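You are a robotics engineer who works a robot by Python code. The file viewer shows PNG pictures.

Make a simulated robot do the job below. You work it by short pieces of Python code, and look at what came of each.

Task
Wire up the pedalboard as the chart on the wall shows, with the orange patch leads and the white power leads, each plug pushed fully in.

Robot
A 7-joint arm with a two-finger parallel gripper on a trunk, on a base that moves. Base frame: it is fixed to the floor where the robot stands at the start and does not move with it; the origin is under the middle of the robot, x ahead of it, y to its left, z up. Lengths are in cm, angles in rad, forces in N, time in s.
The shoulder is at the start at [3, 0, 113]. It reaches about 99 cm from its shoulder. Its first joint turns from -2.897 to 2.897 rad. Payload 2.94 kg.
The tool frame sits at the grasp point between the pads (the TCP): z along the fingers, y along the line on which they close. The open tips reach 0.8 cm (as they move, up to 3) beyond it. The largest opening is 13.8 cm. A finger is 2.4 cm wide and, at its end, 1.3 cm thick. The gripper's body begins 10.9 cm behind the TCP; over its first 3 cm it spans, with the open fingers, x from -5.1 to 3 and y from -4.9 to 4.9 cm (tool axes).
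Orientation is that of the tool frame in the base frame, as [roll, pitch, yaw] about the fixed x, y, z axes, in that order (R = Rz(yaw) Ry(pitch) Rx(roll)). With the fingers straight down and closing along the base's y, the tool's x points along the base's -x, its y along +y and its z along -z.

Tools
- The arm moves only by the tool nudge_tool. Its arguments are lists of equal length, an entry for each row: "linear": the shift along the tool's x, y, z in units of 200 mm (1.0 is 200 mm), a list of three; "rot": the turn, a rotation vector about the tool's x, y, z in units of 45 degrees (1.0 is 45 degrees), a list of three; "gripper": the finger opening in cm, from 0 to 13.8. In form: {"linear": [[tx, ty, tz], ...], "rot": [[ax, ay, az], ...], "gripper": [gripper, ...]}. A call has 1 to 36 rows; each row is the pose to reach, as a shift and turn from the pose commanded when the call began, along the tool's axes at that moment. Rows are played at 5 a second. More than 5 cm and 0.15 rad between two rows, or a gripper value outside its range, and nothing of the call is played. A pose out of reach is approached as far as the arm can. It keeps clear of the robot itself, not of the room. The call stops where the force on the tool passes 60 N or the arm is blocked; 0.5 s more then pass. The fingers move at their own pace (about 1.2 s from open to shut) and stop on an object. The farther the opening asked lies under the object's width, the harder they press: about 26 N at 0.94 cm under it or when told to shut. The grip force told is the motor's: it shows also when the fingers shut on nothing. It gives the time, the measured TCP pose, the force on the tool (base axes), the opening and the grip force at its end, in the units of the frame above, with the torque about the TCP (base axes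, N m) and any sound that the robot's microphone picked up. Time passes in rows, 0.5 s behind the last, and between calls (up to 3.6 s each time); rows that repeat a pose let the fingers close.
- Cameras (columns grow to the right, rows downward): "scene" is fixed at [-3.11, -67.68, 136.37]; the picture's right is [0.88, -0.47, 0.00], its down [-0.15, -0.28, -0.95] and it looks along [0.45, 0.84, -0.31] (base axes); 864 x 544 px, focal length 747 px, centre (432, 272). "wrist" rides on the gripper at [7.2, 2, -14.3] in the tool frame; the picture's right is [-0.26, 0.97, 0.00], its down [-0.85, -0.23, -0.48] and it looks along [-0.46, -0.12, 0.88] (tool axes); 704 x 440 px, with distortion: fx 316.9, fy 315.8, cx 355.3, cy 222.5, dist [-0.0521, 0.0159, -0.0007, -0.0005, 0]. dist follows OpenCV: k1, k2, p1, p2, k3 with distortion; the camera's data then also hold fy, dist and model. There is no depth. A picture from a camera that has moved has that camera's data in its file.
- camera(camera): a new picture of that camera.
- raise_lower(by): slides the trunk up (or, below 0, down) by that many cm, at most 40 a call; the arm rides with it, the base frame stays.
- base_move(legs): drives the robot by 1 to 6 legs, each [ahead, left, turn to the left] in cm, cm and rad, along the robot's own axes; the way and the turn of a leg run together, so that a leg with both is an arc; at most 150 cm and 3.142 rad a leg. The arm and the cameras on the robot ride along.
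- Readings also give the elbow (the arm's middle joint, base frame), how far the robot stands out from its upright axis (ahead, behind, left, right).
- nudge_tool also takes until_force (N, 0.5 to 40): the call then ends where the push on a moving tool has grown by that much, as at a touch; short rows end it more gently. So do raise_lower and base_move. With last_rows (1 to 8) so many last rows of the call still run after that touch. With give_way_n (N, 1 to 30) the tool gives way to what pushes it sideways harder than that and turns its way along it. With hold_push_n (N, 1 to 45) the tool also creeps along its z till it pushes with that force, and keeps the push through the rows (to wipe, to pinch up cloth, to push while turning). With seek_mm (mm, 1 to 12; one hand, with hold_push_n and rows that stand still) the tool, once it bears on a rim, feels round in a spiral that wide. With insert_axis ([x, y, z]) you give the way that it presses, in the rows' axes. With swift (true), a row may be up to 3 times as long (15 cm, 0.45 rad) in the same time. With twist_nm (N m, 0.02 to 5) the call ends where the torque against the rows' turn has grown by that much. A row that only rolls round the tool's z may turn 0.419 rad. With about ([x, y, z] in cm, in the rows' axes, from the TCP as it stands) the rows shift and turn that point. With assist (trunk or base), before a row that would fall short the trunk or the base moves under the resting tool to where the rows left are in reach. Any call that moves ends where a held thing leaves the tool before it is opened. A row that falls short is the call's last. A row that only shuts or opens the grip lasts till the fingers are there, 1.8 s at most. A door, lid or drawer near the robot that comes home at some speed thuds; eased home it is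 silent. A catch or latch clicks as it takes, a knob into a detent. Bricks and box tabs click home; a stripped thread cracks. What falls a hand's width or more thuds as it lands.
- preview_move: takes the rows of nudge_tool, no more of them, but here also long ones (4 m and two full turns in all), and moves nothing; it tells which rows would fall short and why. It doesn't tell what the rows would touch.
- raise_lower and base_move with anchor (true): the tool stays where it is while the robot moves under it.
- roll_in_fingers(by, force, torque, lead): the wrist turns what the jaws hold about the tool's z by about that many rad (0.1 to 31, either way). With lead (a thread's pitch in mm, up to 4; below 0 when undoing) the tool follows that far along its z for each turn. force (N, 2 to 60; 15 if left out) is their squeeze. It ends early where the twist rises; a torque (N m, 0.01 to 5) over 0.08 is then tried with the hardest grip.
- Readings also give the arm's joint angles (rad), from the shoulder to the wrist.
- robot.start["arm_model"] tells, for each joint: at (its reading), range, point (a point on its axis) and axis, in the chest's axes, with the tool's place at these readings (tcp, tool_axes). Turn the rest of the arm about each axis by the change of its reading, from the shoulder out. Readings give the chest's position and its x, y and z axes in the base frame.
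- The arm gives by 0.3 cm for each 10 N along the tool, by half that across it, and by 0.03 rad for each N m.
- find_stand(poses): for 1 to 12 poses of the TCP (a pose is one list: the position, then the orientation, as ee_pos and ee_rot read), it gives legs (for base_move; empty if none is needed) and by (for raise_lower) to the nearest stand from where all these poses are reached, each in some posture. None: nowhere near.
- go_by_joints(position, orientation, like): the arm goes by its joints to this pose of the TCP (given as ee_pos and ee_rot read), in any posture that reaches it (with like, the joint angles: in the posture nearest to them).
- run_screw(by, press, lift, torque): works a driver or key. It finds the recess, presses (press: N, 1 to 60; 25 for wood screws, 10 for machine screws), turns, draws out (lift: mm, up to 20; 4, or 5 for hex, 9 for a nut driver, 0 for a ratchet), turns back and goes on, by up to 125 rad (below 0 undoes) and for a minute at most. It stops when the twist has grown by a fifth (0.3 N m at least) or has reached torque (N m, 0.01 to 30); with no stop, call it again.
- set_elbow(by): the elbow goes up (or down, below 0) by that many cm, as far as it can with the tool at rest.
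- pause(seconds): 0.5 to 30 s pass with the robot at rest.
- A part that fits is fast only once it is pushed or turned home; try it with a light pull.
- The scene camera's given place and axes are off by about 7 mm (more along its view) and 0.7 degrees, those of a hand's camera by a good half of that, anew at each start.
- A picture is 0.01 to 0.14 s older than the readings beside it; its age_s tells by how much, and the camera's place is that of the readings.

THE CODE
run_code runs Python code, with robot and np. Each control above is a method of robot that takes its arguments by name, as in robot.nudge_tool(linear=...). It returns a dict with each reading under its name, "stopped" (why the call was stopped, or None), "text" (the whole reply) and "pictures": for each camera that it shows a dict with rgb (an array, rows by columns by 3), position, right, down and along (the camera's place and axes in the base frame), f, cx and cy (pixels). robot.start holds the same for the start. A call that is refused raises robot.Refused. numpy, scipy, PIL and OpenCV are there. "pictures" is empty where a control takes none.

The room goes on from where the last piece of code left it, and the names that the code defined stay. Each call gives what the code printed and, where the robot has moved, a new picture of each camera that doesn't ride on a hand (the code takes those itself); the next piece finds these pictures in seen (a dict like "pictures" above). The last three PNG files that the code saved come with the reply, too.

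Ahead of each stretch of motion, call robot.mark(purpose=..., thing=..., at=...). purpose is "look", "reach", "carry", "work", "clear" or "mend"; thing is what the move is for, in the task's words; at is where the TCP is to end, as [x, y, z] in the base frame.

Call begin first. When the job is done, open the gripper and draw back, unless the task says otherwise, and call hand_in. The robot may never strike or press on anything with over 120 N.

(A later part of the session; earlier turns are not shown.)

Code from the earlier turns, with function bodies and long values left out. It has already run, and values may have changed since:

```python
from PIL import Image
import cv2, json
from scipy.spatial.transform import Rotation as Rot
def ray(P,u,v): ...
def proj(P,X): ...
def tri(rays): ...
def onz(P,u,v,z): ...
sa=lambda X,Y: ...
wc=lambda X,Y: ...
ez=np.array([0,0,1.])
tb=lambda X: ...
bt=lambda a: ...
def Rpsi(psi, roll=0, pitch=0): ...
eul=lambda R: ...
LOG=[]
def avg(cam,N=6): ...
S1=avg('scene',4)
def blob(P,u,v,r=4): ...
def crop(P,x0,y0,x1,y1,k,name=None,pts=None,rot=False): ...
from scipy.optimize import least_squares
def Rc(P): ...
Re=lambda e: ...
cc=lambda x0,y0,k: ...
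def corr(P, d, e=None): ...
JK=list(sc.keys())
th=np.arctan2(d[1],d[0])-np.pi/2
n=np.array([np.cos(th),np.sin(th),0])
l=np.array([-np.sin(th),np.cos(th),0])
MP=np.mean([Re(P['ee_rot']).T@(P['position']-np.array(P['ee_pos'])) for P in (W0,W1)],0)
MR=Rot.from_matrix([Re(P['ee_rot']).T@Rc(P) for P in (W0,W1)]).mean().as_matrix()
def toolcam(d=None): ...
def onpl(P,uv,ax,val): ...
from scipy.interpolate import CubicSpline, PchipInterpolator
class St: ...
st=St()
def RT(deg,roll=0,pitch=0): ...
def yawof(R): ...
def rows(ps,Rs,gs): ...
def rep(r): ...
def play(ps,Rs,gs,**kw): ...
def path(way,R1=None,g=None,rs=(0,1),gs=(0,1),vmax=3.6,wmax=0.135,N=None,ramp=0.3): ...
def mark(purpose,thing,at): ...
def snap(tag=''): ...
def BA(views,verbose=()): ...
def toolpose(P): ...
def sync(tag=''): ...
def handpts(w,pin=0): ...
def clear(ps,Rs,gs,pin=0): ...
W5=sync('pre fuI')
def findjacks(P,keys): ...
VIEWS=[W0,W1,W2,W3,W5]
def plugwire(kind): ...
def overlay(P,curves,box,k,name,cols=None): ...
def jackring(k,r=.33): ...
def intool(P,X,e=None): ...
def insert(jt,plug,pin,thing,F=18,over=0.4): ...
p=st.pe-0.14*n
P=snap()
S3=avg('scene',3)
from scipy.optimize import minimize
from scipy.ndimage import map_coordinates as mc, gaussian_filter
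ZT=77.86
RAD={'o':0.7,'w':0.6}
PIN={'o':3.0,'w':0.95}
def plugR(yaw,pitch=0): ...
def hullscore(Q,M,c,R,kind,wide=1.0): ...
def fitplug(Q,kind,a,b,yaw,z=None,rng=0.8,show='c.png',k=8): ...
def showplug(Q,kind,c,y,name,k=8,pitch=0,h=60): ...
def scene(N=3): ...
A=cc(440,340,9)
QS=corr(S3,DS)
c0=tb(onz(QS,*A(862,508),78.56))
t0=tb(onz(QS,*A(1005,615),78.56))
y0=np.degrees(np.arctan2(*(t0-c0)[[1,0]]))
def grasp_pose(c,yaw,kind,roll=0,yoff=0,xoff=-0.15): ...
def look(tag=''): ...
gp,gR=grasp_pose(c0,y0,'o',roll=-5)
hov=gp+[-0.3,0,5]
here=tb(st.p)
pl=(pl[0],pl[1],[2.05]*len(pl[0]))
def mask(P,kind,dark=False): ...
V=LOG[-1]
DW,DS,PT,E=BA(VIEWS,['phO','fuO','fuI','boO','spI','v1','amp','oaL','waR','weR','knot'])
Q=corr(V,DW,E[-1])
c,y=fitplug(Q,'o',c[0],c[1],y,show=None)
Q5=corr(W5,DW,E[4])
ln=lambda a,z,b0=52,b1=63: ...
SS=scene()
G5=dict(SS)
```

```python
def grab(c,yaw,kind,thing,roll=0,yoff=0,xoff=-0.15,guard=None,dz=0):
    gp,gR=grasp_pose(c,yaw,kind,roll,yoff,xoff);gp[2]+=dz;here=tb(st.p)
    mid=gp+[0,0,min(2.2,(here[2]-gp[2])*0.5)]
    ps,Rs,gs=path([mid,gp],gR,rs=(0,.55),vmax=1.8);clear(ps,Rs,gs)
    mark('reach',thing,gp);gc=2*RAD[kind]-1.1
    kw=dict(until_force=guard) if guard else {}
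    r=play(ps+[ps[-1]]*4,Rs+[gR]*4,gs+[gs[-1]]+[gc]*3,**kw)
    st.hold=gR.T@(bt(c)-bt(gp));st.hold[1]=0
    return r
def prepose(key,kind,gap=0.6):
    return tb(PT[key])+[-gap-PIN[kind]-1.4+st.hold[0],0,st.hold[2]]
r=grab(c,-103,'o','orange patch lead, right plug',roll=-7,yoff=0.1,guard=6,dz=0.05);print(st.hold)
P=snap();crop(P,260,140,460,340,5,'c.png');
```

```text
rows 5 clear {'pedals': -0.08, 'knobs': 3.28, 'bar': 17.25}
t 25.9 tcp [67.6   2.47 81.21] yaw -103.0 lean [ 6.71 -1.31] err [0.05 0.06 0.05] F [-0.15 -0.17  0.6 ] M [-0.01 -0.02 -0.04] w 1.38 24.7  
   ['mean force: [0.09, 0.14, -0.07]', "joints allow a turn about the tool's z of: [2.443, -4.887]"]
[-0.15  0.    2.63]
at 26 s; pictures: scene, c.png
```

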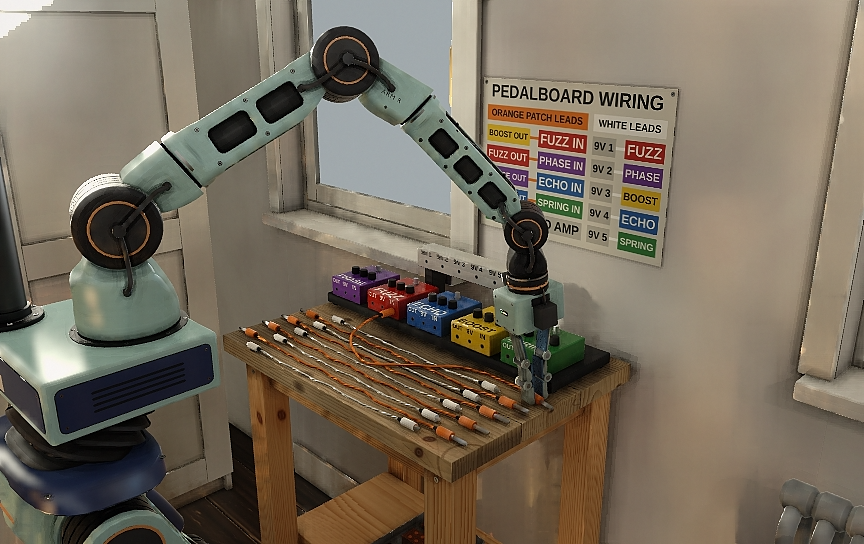

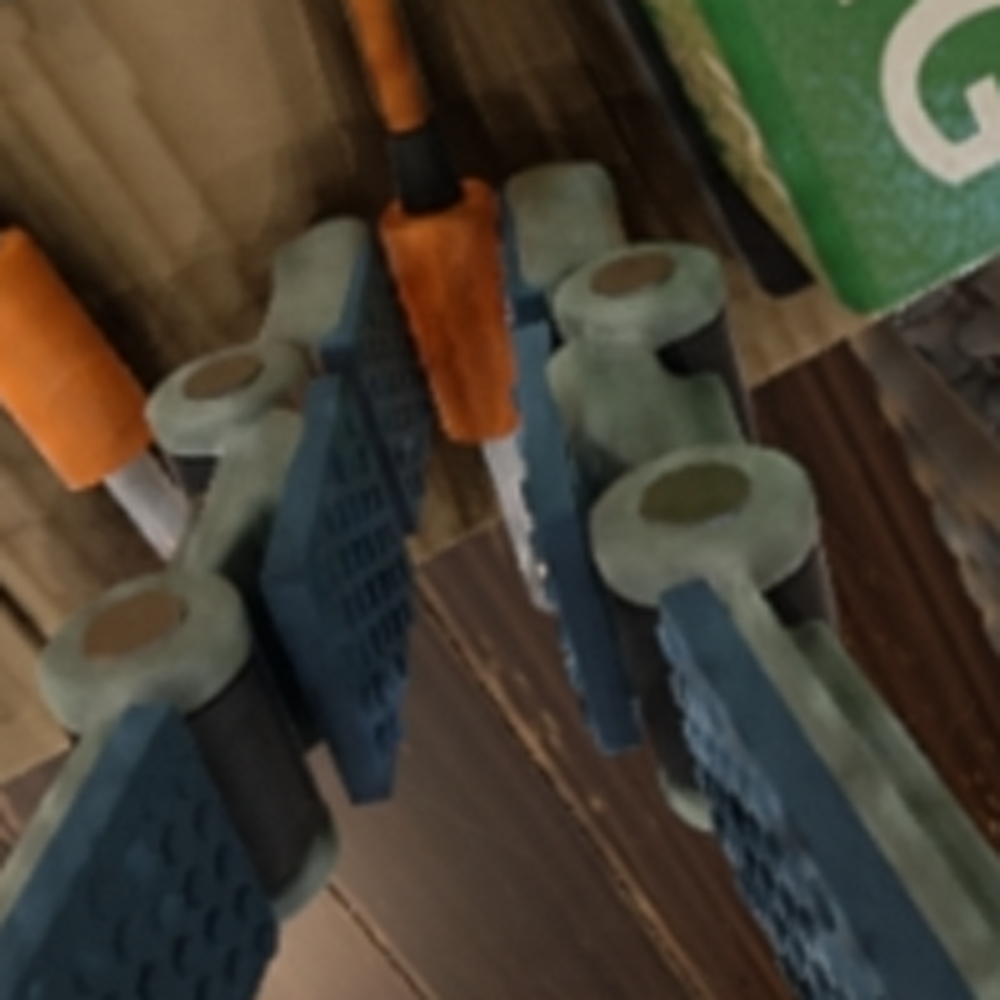

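```python
DONE={'fuI'}
GM=np.zeros((440,704),np.uint8)
cv2.fillPoly(GM,[np.array([(335,180),(312,188),(287,215),(264,270),(210,400),(170,420),(60,440),(704,440),(600,352),(500,362),(428,250),(408,192),(384,170),(360,170),(362,230),(382,292),(425,372),(275,392),(340,300),(350,225)],np.int32)],1)
def findjacks(Q,keys,rng=4):
    out={};g=Q['rgb'].astype(np.float32).max(2);t=np.linspace(0,2*np.pi,24,endpoint=False);circ=np.outer(np.cos(t),l)+np.outer(np.sin(t),ez)
    for k in keys:
        if (PT[k]-Q['position'])@Q['along']<3:continue
        u,v=proj(Q,PT[k])[0]
        if not(25<u<679 and 15<v<425) or GM[int(v)-5:int(v)+6,int(u)-6:int(u)+7].any():continue
        rr=0.33 if k[-1] in 'OIp' else 0.29
        inner=np.vstack([proj(Q,PT[k]+f*rr*circ) for f in(.4,.8)]);outer=proj(Q,PT[k]+1.25*rr*circ)
        def sco(d):return mc(g,[inner[:,1]+d[1],inner[:,0]+d[0]],order=1).mean()-np.median(mc(g,[outer[:,1]+d[1],outer[:,0]+d[0]],order=1))*.5-.5*mc(g,[outer[:,1]+d[1],outer[:,0]+d[0]],order=1).mean()
        best=min(((sco((a,b)),a,b) for a in np.arange(-rng,rng+.1,.5) for b in np.arange(-rng,rng+.1,.5)))
        best=min(((sco((a,b)),a,b) for a in best[1]+np.arange(-.5,.51,.1) for b in best[2]+np.arange(-.5,.51,.1)))
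        if best[0]<-38: out[k]=(u+best[1],v+best[2])
    return out
def refine(Q,skip=()):
    ob=findjacks(Q,[k for k in JK if k not in DONE and k not in skip]);ks=list(ob)
    if not ks: print('no jacks seen');return Q,ob
    X=np.array([PT[k] for k in ks]);U=np.array([ob[k] for k in ks])
    f=lambda e:np.r_[e/np.r_[[.06]*3,[.001]*3],((proj(corr(Q,e),X)-U)/0.35).ravel()]
    o=least_squares(f,np.zeros(6),loss='cauchy',f_scale=2,x_scale='jac');Q2=corr(Q,o.x)
    print('jacks',dict(zip(ks,np.linalg.norm(proj(Q2,X)-U,axis=1).round(1).tolist())),'shift',tb(Q2['position']-Q['position']));return Q2,ob
def fithold(Q,kind,hold):
    # plug in the grip: edges of the rear of the body, boot end and body front against the model
    tc=toolcam();tc['rgb']=Q['rgb'];M=mask(tc,kind,dark=True)
    f=lambda x:-hullscore(tc,M*(1-OCC)+0.5*OCC,np.array([x[0],x[1],hold[2]]),np.eye(3),kind)
    o=minimize(f,[hold[0],0],method='Nelder-Mead',options=dict(initial_simplex=[[hold[0],0],[hold[0]+.1,0],[hold[0],.1]],xatol=.003,fatol=.02))
    return np.array([o.x[0],o.x[1],hold[2]])
OCC=np.zeros((440,704),np.float32);cv2.fillPoly(OCC,[np.array([(358,186),(360,232),(400,232),(400,186)],np.int32)],1)
def prelook(key,kind,skip=()):
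    Q=look('pre '+key);V=LOG[-1];Q,ob=refine(Q,skip);V['obs']=ob;tc=toolcam()
    jt=tc['position']+Rc(tc)@(Rc(Q).T@(PT[key]-Q['position']));h=fithold(Q,kind,st.hold)
    print('jack in tool',jt,'hold',st.hold,'seen',h)
    overlay(Q,[proj(tc,c+[h[0],0,h[2]]) for c in plugwire(kind)]+[proj(Q,jackring(key))],(305,155,415,285),7,'c.png')
    crop(Q,0,0,704,440,2,'b.png');st.jt=jt;st.seen=h;return Q
p=prepose('boO','o');here=tb(st.p)
pl=path([here+[-0.9,0.3,2.8],[62,11,87.5],[61.5,20.5,86],p],RT(0),rs=(.1,.92));clear(*pl,pin=4.55)
mark('carry','orange patch lead to BOOST OUT',p)
play(*pl);Q=prelook('boO','o')
```

```text
rows 20 clear {'pedals': 0.32, 'knobs': 3.93, 'bar': 12.57}
t 30.3 tcp [65.82 23.06 84.82] yaw 0.0 lean [0.17 0.32] err [ 0.05 -0.11  0.13] F [ 0.03 -1.04  0.2 ] M [-0.03 -0.06  0.  ] w 1.38 24.6  
   ["joints allow a turn about the tool's z of: [3.84, -3.665]"]
cam-cmd [-0.09  0.01  0.02] ee-cmd [ 0.05 -0.11  0.13]
jacks {'ecO': 0.4, 'ec9': 0.2, 'ecI': 0.1, 'spO': 0.1, 'sp9': 0.2, 'spI': 0.1} shift [ 0.02  0.02 -0.03]
jack in tool [-5.15 -0.01  2.66] hold [-0.15  0.    2.63] seen [-0.21  0.01  2.63]
at 30 s; pictures: scene, c.png, b.png
```

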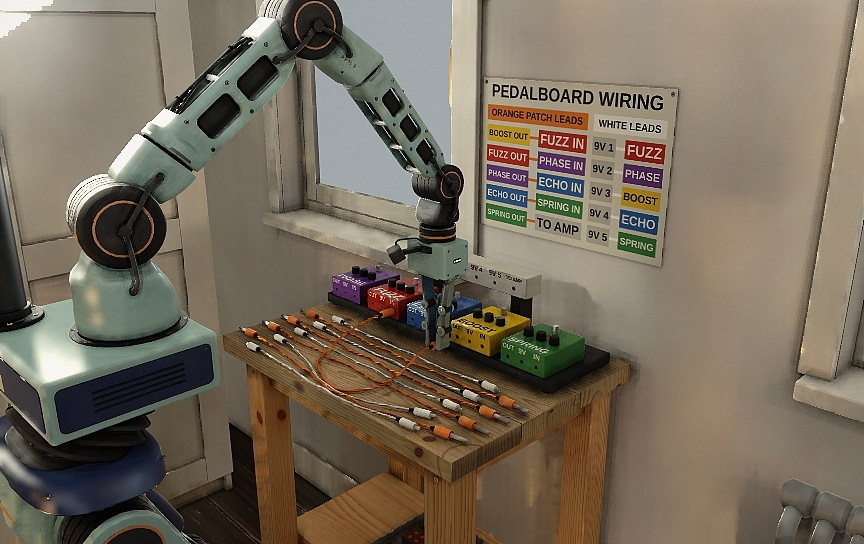

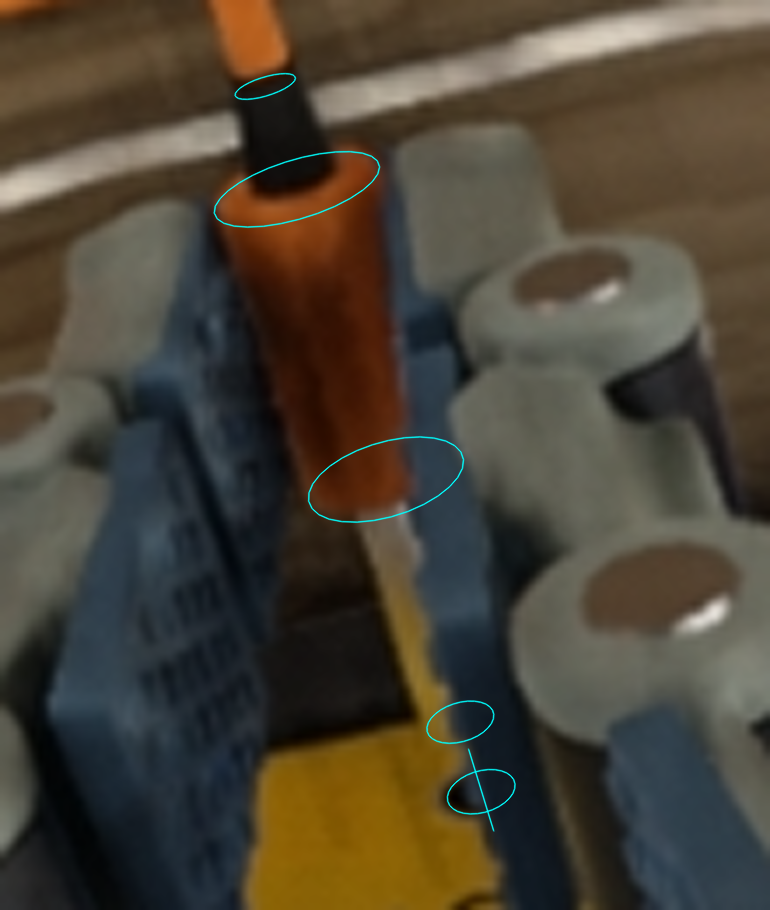

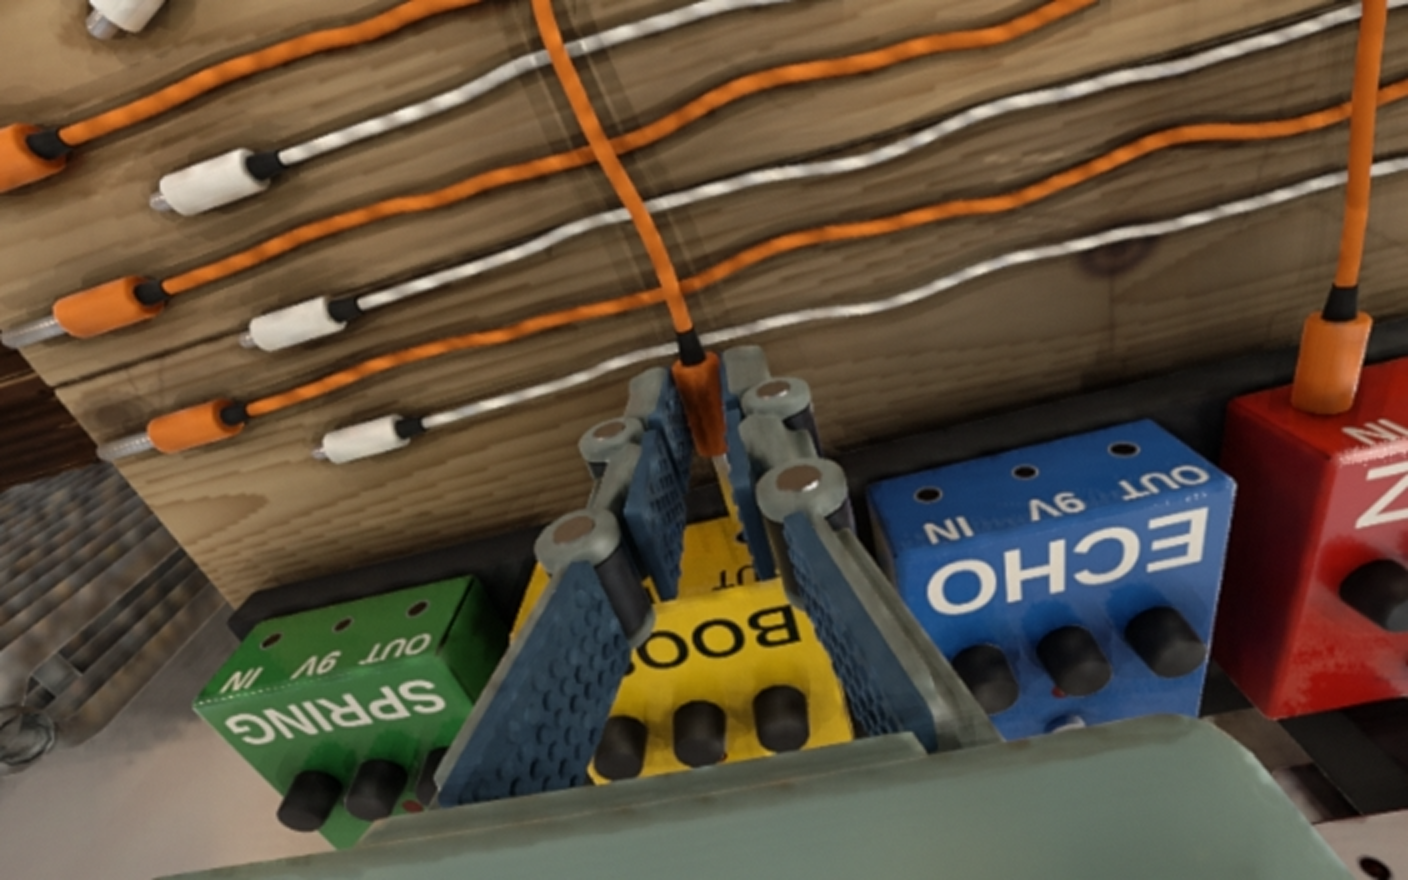

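```python
def insert(key,kind,thing,F=18,over=0.45,tug=0.28,plug=None,dz=0,dy=0):
    pin=PIN[kind];plug=np.array([st.seen[0]+0.03,0,st.hold[2]]) if plug is None else np.array(plug)
    R1=RT(0);jw=st.p+st.R@st.jt
    pe=jw-R1@(plug+[-1.4,0,0])+dz*ez+dy*l;d=(pe-st.p)@n;gap=d-pin
    lat=pe-st.p-n*d;print('travel %.2f gap %.2f side'%(d,gap),tb(lat))
    s=[max(gap-0.25,0.05)]
    while s[-1]<d+over-1e-6: s.append(min(s[-1]+(0.45 if s[-1]<d-0.5 else 0.25),d+over))
    ps=[st.p+lat+n*x for x in s];mark('work',thing,tb(pe));st.pe=pe
    r=play(ps,[R1]*len(ps),[st.g]*len(ps),until_force=F);past=(np.array(r['ee_pos'])-pe)@n;print('past home by %.2f'%past)
    ok='snap' in r['text'] or 'click' in r['text']
    if ok and not r['stopped']:
        Fp=-tb(r['ft_force'])[0];back=np.clip(Fp,3,14)*0.05+0.17
        p=st.p-back*n;r=play([st.p-back*n*.6,p,p],[R1]*3,[st.g]*3);DONE.add(key)
    return ok
insert('boO','o','orange plug into BOOST OUT')
P=snap();crop(P,260,140,460,340,5,'c.png');SS=scene();crop(SS,210,270,600,470,4,'a.png');
```

```text
travel 3.57 gap 0.57 side [ 0.    0.   -0.02]
t 32.7 tcp [69.3  23.23 84.79] yaw 0.1 lean [-0.8  -0.04] err [-0.47  0.09  0.07] F [-10.14  -1.07   1.3 ] M [ 0.    0.16 -0.01] w 1.38 24.2  
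   ["joints allow a turn about the tool's z of: [3.84, -3.491]", 'heard: snap']
past home by -0.02
t 33.4 tcp [69.27 23.23 84.74] yaw 0.0 lean [ 0.   -0.09] err [0.18 0.08 0.02] F [ 2.14  0.25 -1.6 ] M [-0.03 -0.04 -0.02] w 1.38 24.1  
   ["joints allow a turn about the tool's z of: [3.84, -3.491]"]
at 33 s; pictures: scene, c.png, a.png
```

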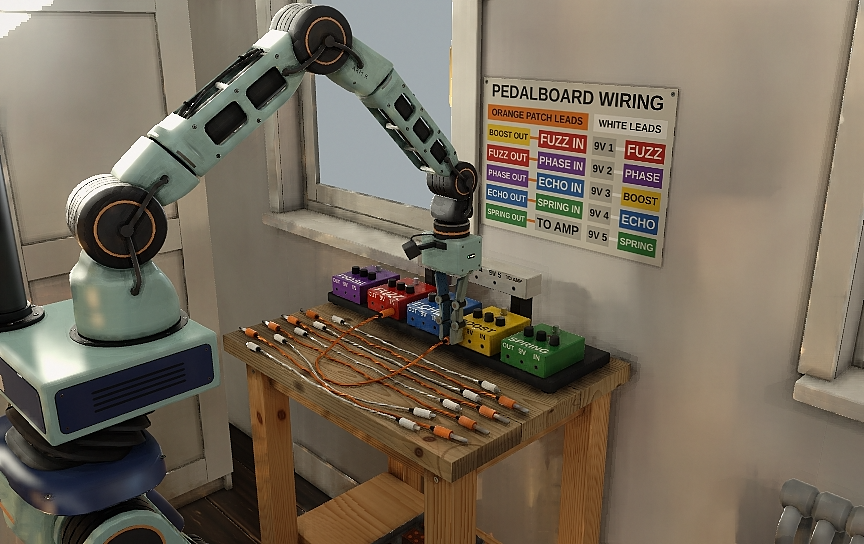

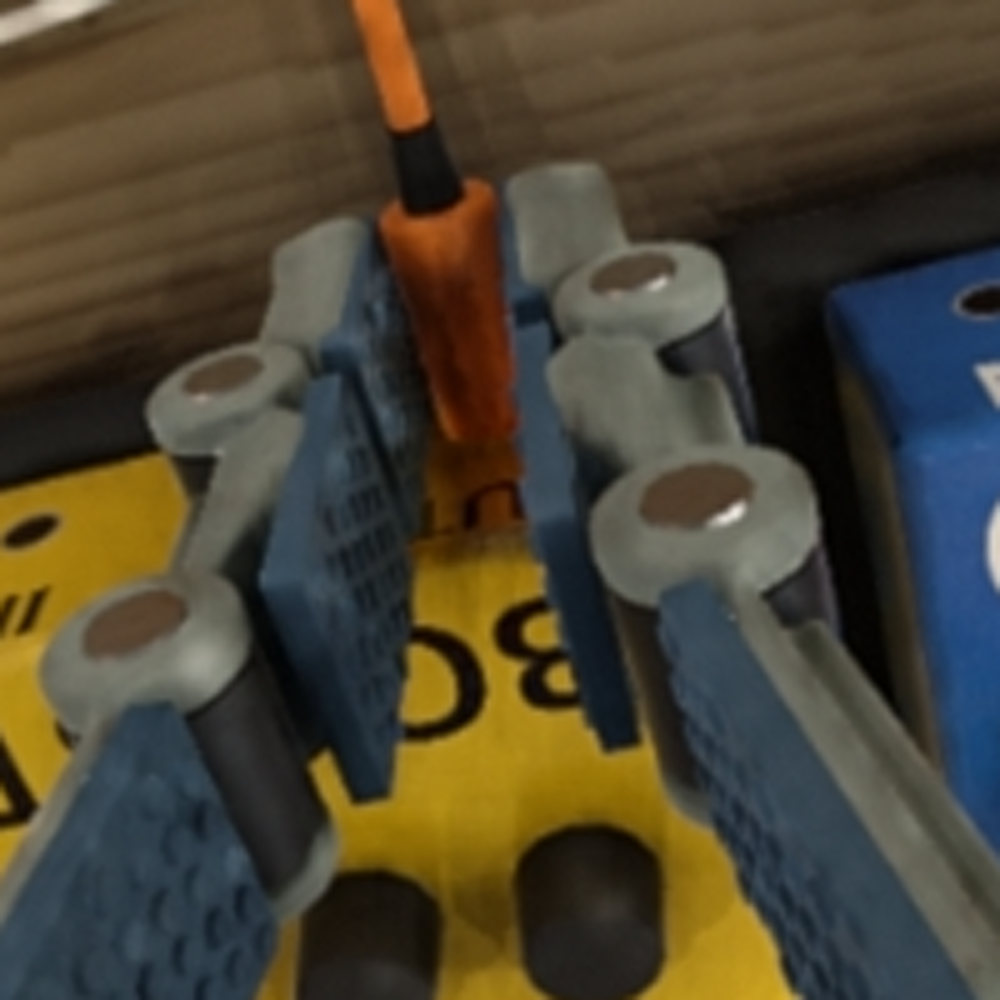

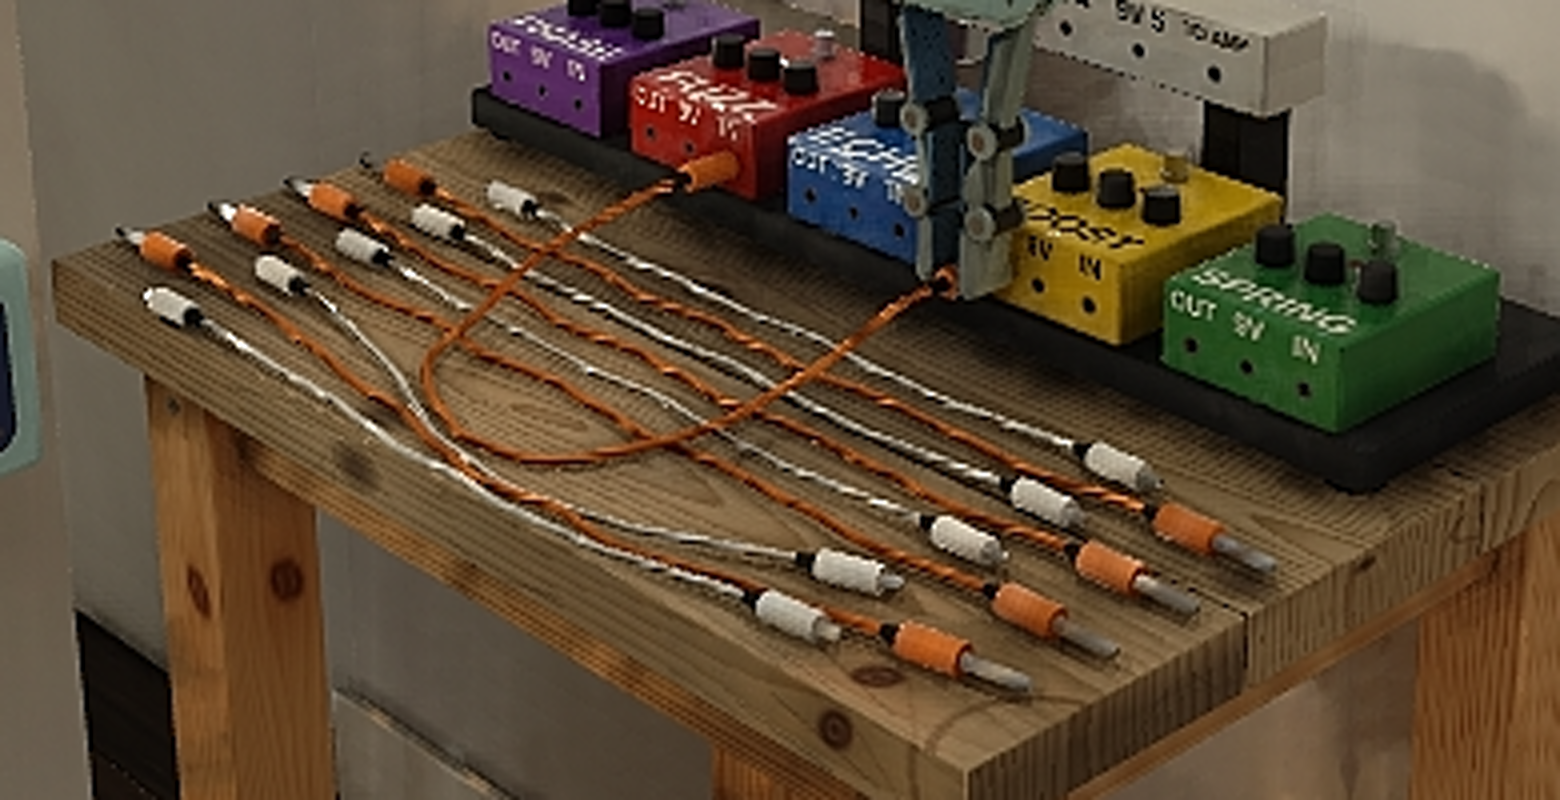

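```python
import time,shutil,os,importlib.util
print(os.cpu_count(), [shutil.which(x) for x in('gcc','cc','g++','clang')], [m for m in('numba','matplotlib') if importlib.util.find_spec(m)])
def topview(Q,z=78.2,k=18,box=(40,-6,76,68),name='a.png',grid=True):
    a0,b0,a1,b1=box;aa,bb=np.mgrid[a1:a0:-1/k,b1:b0:-1/k]
    X=bt(np.c_[aa.ravel(),bb.ravel(),np.full(aa.size,z)]);U=proj(Q,X).astype(np.float32)
    U[(X-Q['position'])@Q['along']<2]=-100
    im=cv2.remap(Q['rgb'],U[:,0].reshape(aa.shape),U[:,1].reshape(aa.shape),cv2.INTER_CUBIC)
    if grid:
        for a in range(int(np.ceil(a0/5))*5,int(a1)+1,5):
            cv2.putText(im,str(a),(2,int((a1-a)*k)+4),0,.45,(0,255,255),1)
            for b in range(int(np.ceil(b0/5))*5,int(b1)+1,5):cv2.circle(im,(int((b1-b)*k),int((a1-a)*k)),1,(0,255,255),-1)
        for b in range(int(np.ceil(b0/5))*5,int(b1)+1,5):cv2.putText(im,str(b),(int((b1-b)*k)-8,im.shape[0]-4),0,.45,(0,255,255),1)
    if name:Image.fromarray(im).save(name)
    return im
topview(SS,k=20);topview(corr(P,DW),k=20,name='b.png');crop(P,0,0,704,440,2,'c.png');
```

```text
2 [None, None, None, None] []
at 33 s; pictures: a.png, b.png, c.png
```

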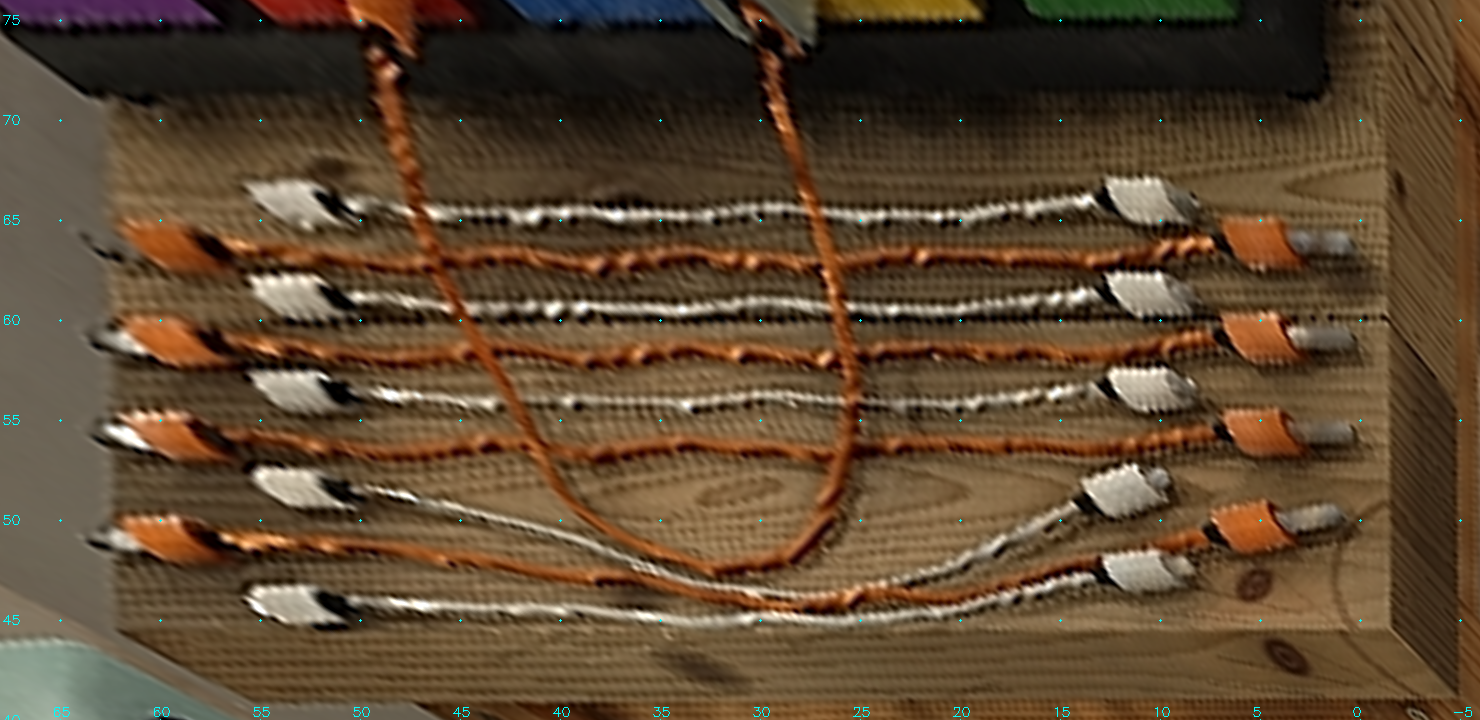

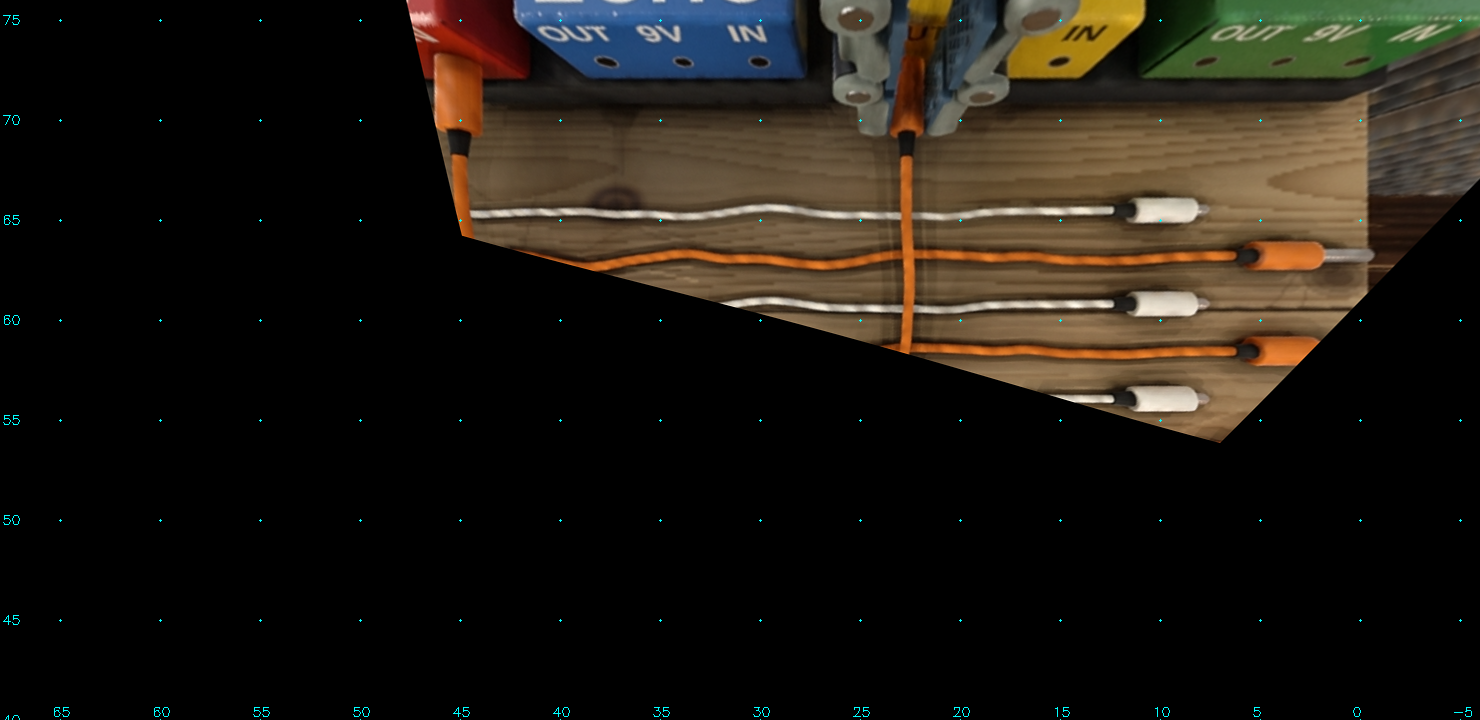

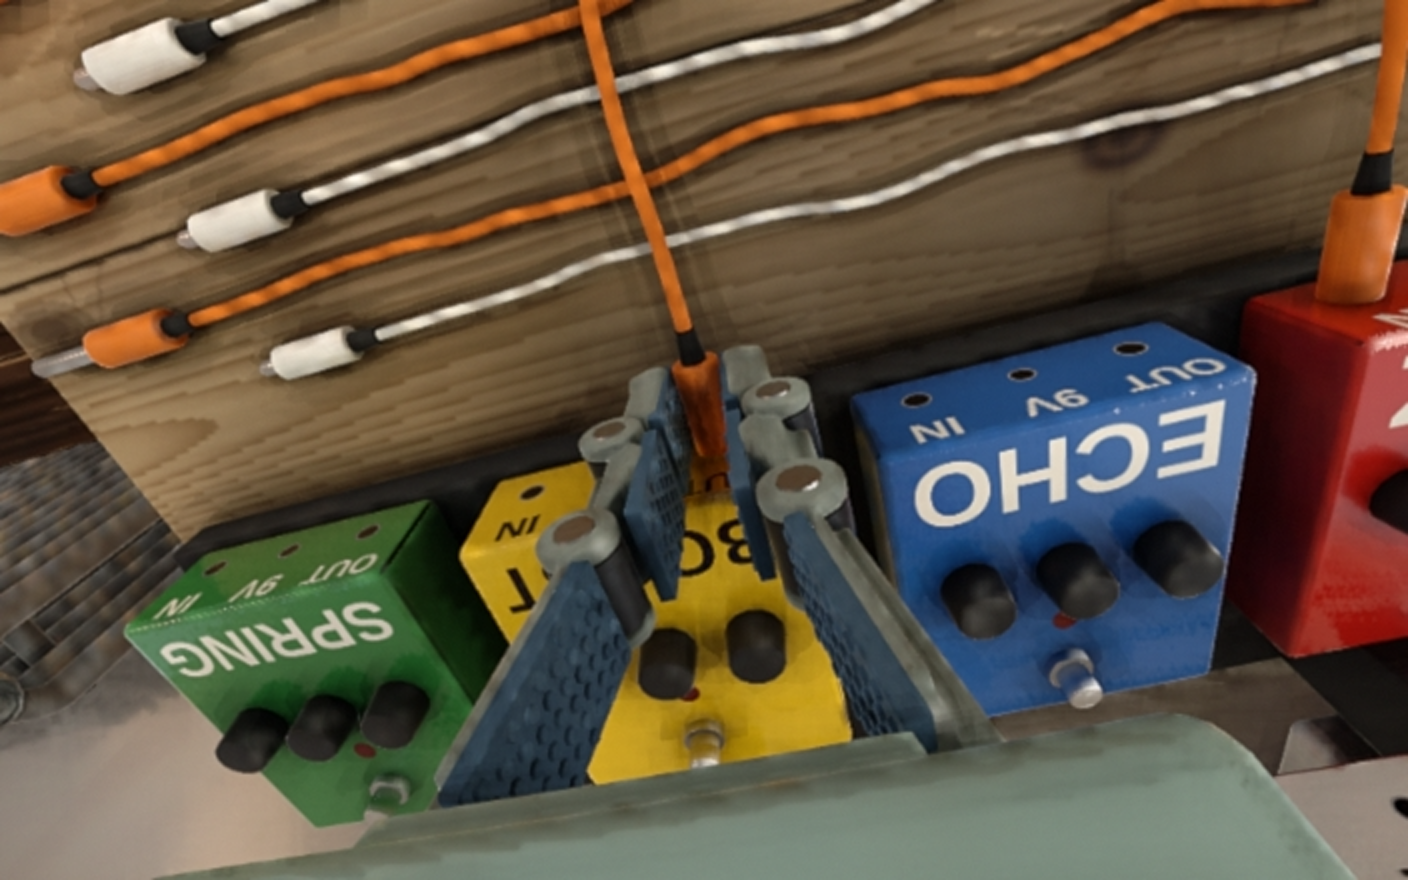

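```python
import copy
class Sim:
    def __init__(s,lines,EI=dict(o=450,w=330),mu=0.5,mp=dict(o=40,w=25)):
        X=[];s.idx={};m=[];r=[];kb=[];L=[];s.mu=mu;s.own=[]
        for nm,pl in lines.items():
            kind=nm[0];pl=np.array(pl,float)  # polyline from right plug centre to left plug centre
            tot=53.9 if kind=='o' else 42.2;N=int(round((tot-4.6)/1.55))
            sv=np.r_[-1.4,0.45,2.3+np.linspace(0,tot-4.6,N+1),tot-0.45,tot+1.4]
            u=np.r_[0,np.cumsum(np.linalg.norm(np.diff(pl,axis=0),axis=1))]
            cs=CubicSpline(u*tot/u[-1],pl,bc_type='natural');P=cs(sv)
            w=1.0 if kind=='o' else 0.7;rc=0.23 if kind=='o' else 0.19
            rr=np.full(len(sv),rc);rr[[0,1,-2,-1]]=RAD[kind];rr[[2,-3]]=0.28
            mm=np.full(len(sv),w*1.55);mm[[0,1,-2,-1]]=mp[kind]*0.4;mm[[2,-3]]=mp[kind]*0.2
            k=np.full(len(sv),EI[kind]*981/1.55);k[[1,-2]]*=12;k[[2,-3]]*=2;k[[0,-1]]=0
            if P.shape[1]==2:P=np.c_[P,ZT+rr];P[[2,-3],2]=ZT+RAD[kind]
            s.idx[nm]=np.arange(len(sv))+sum(map(len,X));X.append(P);m.append(mm);r.append(rr);kb.append(k);L.append(np.r_[np.diff(sv),0]);s.own+= [nm]*len(sv)
        s.X=np.vstack(X);s.V=s.X*0;s.m=np.concatenate(m);s.r=np.concatenate(r);s.kb=np.concatenate(kb)[1:-1,None];s.L=np.concatenate(L)[:-1];s.ok=(s.L>0)
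        s.fix=np.zeros(len(s.m),bool);s.lid=np.unique(s.own,return_inverse=True)[1];s.Fmax=0
        bx=[((70.65,1,78),(88.5,63.6,80.7)),((83.15,17.6,87.7),(88,47,92.4))]
        for b in(7.85,20.07,32.28,44.48,56.73):bx+=[((70.9,b-4.8,79),(82,b+4.8,84.7)),((75.2,b-3.5,83),(77.2,b+3.5,86.4))]
        s.lo=np.array([b[0] for b in bx]);s.hi=np.array([b[1] for b in bx])
    def ends(s,nm,e): i=s.idx[nm];return i[:3] if e=='R' else i[::-1][:3]
    def pose(s,nm,e):
        i=s.ends(nm,e);d=s.X[i[0]]-s.X[i[2]];d/=np.linalg.norm(d);return s.X[i[0]]-1.4*d,np.degrees(np.arctan2(d[1],d[0])),np.degrees(np.arcsin(d[2]))
    def step(s,nst,hold=None,dt=5e-4):
        X,V,m=s.X,s.V,s.m[:,None];N=len(X);ks=2.0e6*s.ok
        for it in range(nst):
            if it%25==0:
                from scipy.spatial import cKDTree
                M=(X[1:]+X[:-1])/2;pr=cKDTree(M).query_pairs(2.5,output_type='ndarray')
                pr=pr[s.ok[pr[:,0]]&s.ok[pr[:,1]]&(np.abs(pr[:,0]-pr[:,1])>3)];I,Jj=pr.T;first=True
                near=np.where((X[:,0]>69)&(X[:,2]<94)&~s.fix)[0]
                dd=np.maximum(s.lo[None]-X[near,None],X[near,None]-s.hi[None]).max(2);bn,bb=np.where(dd<1.3);bn=near[bn]
            e=X[1:]-X[:-1];ln=np.sqrt((e*e).sum(1))+1e-9;t=e/ln[:,None]
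            dv=((V[1:]-V[:-1])*t).sum(1)
            fe=((ks*(ln-s.L)+150*s.ok*dv)[:,None])*t
            c=(t[1:]-t[:-1])*s.kb;g=np.zeros_like(t);g[1:]+=c;g[:-1]-=c
            g=(g-t*(g*t).sum(1)[:,None])/ln[:,None];fe=(fe+g)*s.ok[:,None]
            F=np.zeros_like(X);F[:-1]+=fe;F[1:]-=fe;F[:,2]-=981*s.m
            if len(I):
                d1,d2,r0=e[I],e[Jj],X[I]-X[Jj];a=ln[I]**2;ee=ln[Jj]**2;b=(d1*d2).sum(1);cq=(d1*r0).sum(1);f=(d2*r0).sum(1)
                u=np.clip((b*f-cq*ee)/(a*ee-b*b+1e-3),0,1);v=np.clip((b*u+f)/ee,0,1);u=np.clip((b*v-cq)/a,0,1)
                D=r0+d1*u[:,None]-d2*v[:,None];ds=np.sqrt((D*D).sum(1))+1e-9
                pen=s.r[I]*(1-u)+s.r[I+1]*u+s.r[Jj]*(1-v)+s.r[Jj+1]*v-ds
                h=np.where(pen>0)[0]
                if len(h):
                    i,j,uu,vv=I[h],Jj[h],u[h,None],v[h,None];nn=D[h]/ds[h,None];fn=4e5*pen[h]
                    vr=V[i]*(1-uu)+V[i+1]*uu-V[j]*(1-vv)-V[j+1]*vv;vn=(vr*nn).sum(1);vt=vr-nn*vn[:,None];sp=np.sqrt((vt*vt).sum(1))+1e-6
                    fc=nn*np.maximum(fn-100*vn,0)[:,None]-vt/sp[:,None]*np.minimum(0.4*fn,500*sp)[:,None]
                    np.add.at(F,np.r_[i,i+1,j,j+1],np.vstack([fc*(1-uu),fc*uu,-fc*(1-vv),-fc*vv]))
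                if first:k=pen>-0.9;I,Jj=I[k],Jj[k];first=False
            V+=F/m*dt;V*=1-6*dt
            on=(X[:,0]>45.0)&(X[:,1]>-0.8)&(X[:,1]<63.4)&(X[:,2]>ZT-0.3)
            jn=np.maximum(np.minimum(ZT+s.r-X[:,2],0.01)/dt-V[:,2],0)*on;V[:,2]+=jn
            sp=np.hypot(V[:,0],V[:,1])+1e-9;V[:,:2]*=np.maximum(1-s.mu*jn/sp,0)[:,None]
            if len(bn):
                q=X[bn]-np.clip(X[bn],s.lo[bb],s.hi[bb]);ds=np.sqrt((q*q).sum(1))+1e-9;nn=q/ds[:,None]
                vn=(V[bn]*nn).sum(1);jn=np.maximum(np.minimum(s.r[bn]+.1-ds,0.01)/dt-vn,0);vt=V[bn]-nn*vn[:,None];sp=np.sqrt((vt*vt).sum(1))+1e-9
                np.add.at(V,bn,nn*jn[:,None]-vt*np.minimum(0.3*jn/sp,1)[:,None])
            V[s.fix]=0
            if hold is not None:V[hold[0]]=hold[1]
            X+=V*dt
        s.Fmax=max(s.Fmax,(ks*(ln-s.L)).max()/981)
    def move(s,nm,e,cs,ds,T=0.2):
        i=s.ends(nm,e);s.fix[i]=True
        for c,d in zip(cs,ds):
            tg=np.array(c)+np.outer([1.4,-.45,-2.3],d);s.step(int(T/5e-4),(i,(tg-s.X[i])/T))
    def carry(s,nm,e,via,key,rs=(.1,.92),ydir=None,T=0.14,yaws=None):
        c,y,p=s.pose(nm,e);j=tb(PT[key]);pin=PIN[nm[0]];end=j-[2.0+pin,0,0]
        P=np.vstack([c]+list(via)+[end]);u=np.r_[0,np.cumsum(np.linalg.norm(np.diff(P,axis=0),axis=1))]
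        N=max(int(u[-1]/2.5),12);t=np.arange(1,N+1)/N;cs=PchipInterpolator(u,P)(t*u[-1])
        if ydir and y*ydir<0:y+=360*ydir
        k=np.clip((t-rs[0])/(rs[1]-rs[0]),0,1);ys=np.radians(y*(1-k))
        if yaws is not None: ys=np.radians(PchipInterpolator(u,np.r_[y,yaws,0])(t*u[-1]))
        cs=list(cs)+[end+[(pin+.6)*f,0,0] for f in(.33,.66,1)];ys=np.r_[ys,0,0,0];s.Fmax=0
        s.move(nm,e,cs,np.c_[np.cos(ys),np.sin(ys),0*ys],T);s.step(500)
    def draw(s,title='',k=9):
        im=np.full((56*k,80*k,3),235,np.uint8);pt=lambda p:(int((71-p[1])*k),int((90-p[0])*k))
        cv2.rectangle(im,pt((45,-.8)),pt((90,63.4)),(170,140,100),-1)
        for lo,hi in zip(s.lo,s.hi):cv2.rectangle(im,pt(lo),pt(hi),(60,60,60),1)
        for key in JK:cv2.circle(im,pt(tb(PT[key])),2,(0,0,0),-1)
        for i in np.argsort(s.X[:-1,2]+s.X[1:,2]):
            if s.ok[i]:
                h=np.clip((s.X[i,2]-78.5)/8,0,1);col=(255,int(110-90*h),0) if s.own[i][0]=='o' else (int(255-200*h),int(255-90*h),255)
                if s.X[i,2]<77:col=(200,0,200)
                wd=int(2*k*max(s.r[i],s.r[i+1])*(1 if min(s.r[i],s.r[i+1])>.27 else .8))
                cv2.line(im,pt(s.X[i]),pt(s.X[i+1]),col,max(wd,2),cv2.LINE_AA)
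        for b in range(0,65,10):cv2.putText(im,str(b),(pt((0,b))[0]-6,im.shape[0]-4),0,.4,(0,0,0),1)
        for a in range(40,90,10):cv2.putText(im,str(a),(2,pt((a,0))[1]+4),0,.4,(0,0,0),1)
        cv2.putText(im,title+' T=%.0f'%s.Fmax,(30,16),0,.55,(0,0,160),1,cv2.LINE_AA);return im
    def onscene(s,Q,box,k,name,only=None):
        overlay(Q,[proj(Q,bt(s.X[i])) for nm,i in s.idx.items() if only is None or nm in only],box,k,name)
def sheet(ims,name,cols=2):
    ims=list(ims)+[ims[0]*0]*(-len(ims)%cols);Image.fromarray(np.vstack([np.hstack(ims[i:i+cols]) for i in range(0,len(ims),cols)])).save(name)
t0=time.time();ims=[];fits={}
for EI in(300,600):
    s_=Sim({'oa':[(67.85,4.4),(67.6,20),(67.9,31),(67.5,45),(67.85,58.3)]},EI=dict(o=EI,w=EI*.6));s_.step(400)
    s_.carry('oa','L',[[66.9,57.6,81],[63.8,50.5,83.4],[63.8,43.2,82.6]],'fuI');ims.append(s_.draw('EI %d'%EI));print(s_.pose('oa','R'));s_.onscene(corr(S3,DS),(290,290,570,430),4,'tmp%d_1.png'%EI)
    s_.carry('oa','R',[[67,2.8,81.3],[62,11,85],[61.5,20.5,83.4]],'boO');ims.append(s_.draw());s_.onscene(SS,(290,290,570,430),4,'tmp%d_2.png'%EI)
print(time.time()-t0)
sheet([np.array(Image.open('tmp%d_%d.png'%(E_,i)))[::1,:900] for E_ in(300,600) for i in(1,2)],'b.png');sheet(ims,'a.png')
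```

```text
(array([67.84,  4.42, 78.57]), np.float64(-88.71590374114052), np.float64(2.863799013425434))
(array([67.68,  4.36, 78.58]), np.float64(-108.11673022350905), np.float64(3.245502473120206))
6.974192380905151
at 33 s; pictures: tmp600_2.png, b.png, a.png
```

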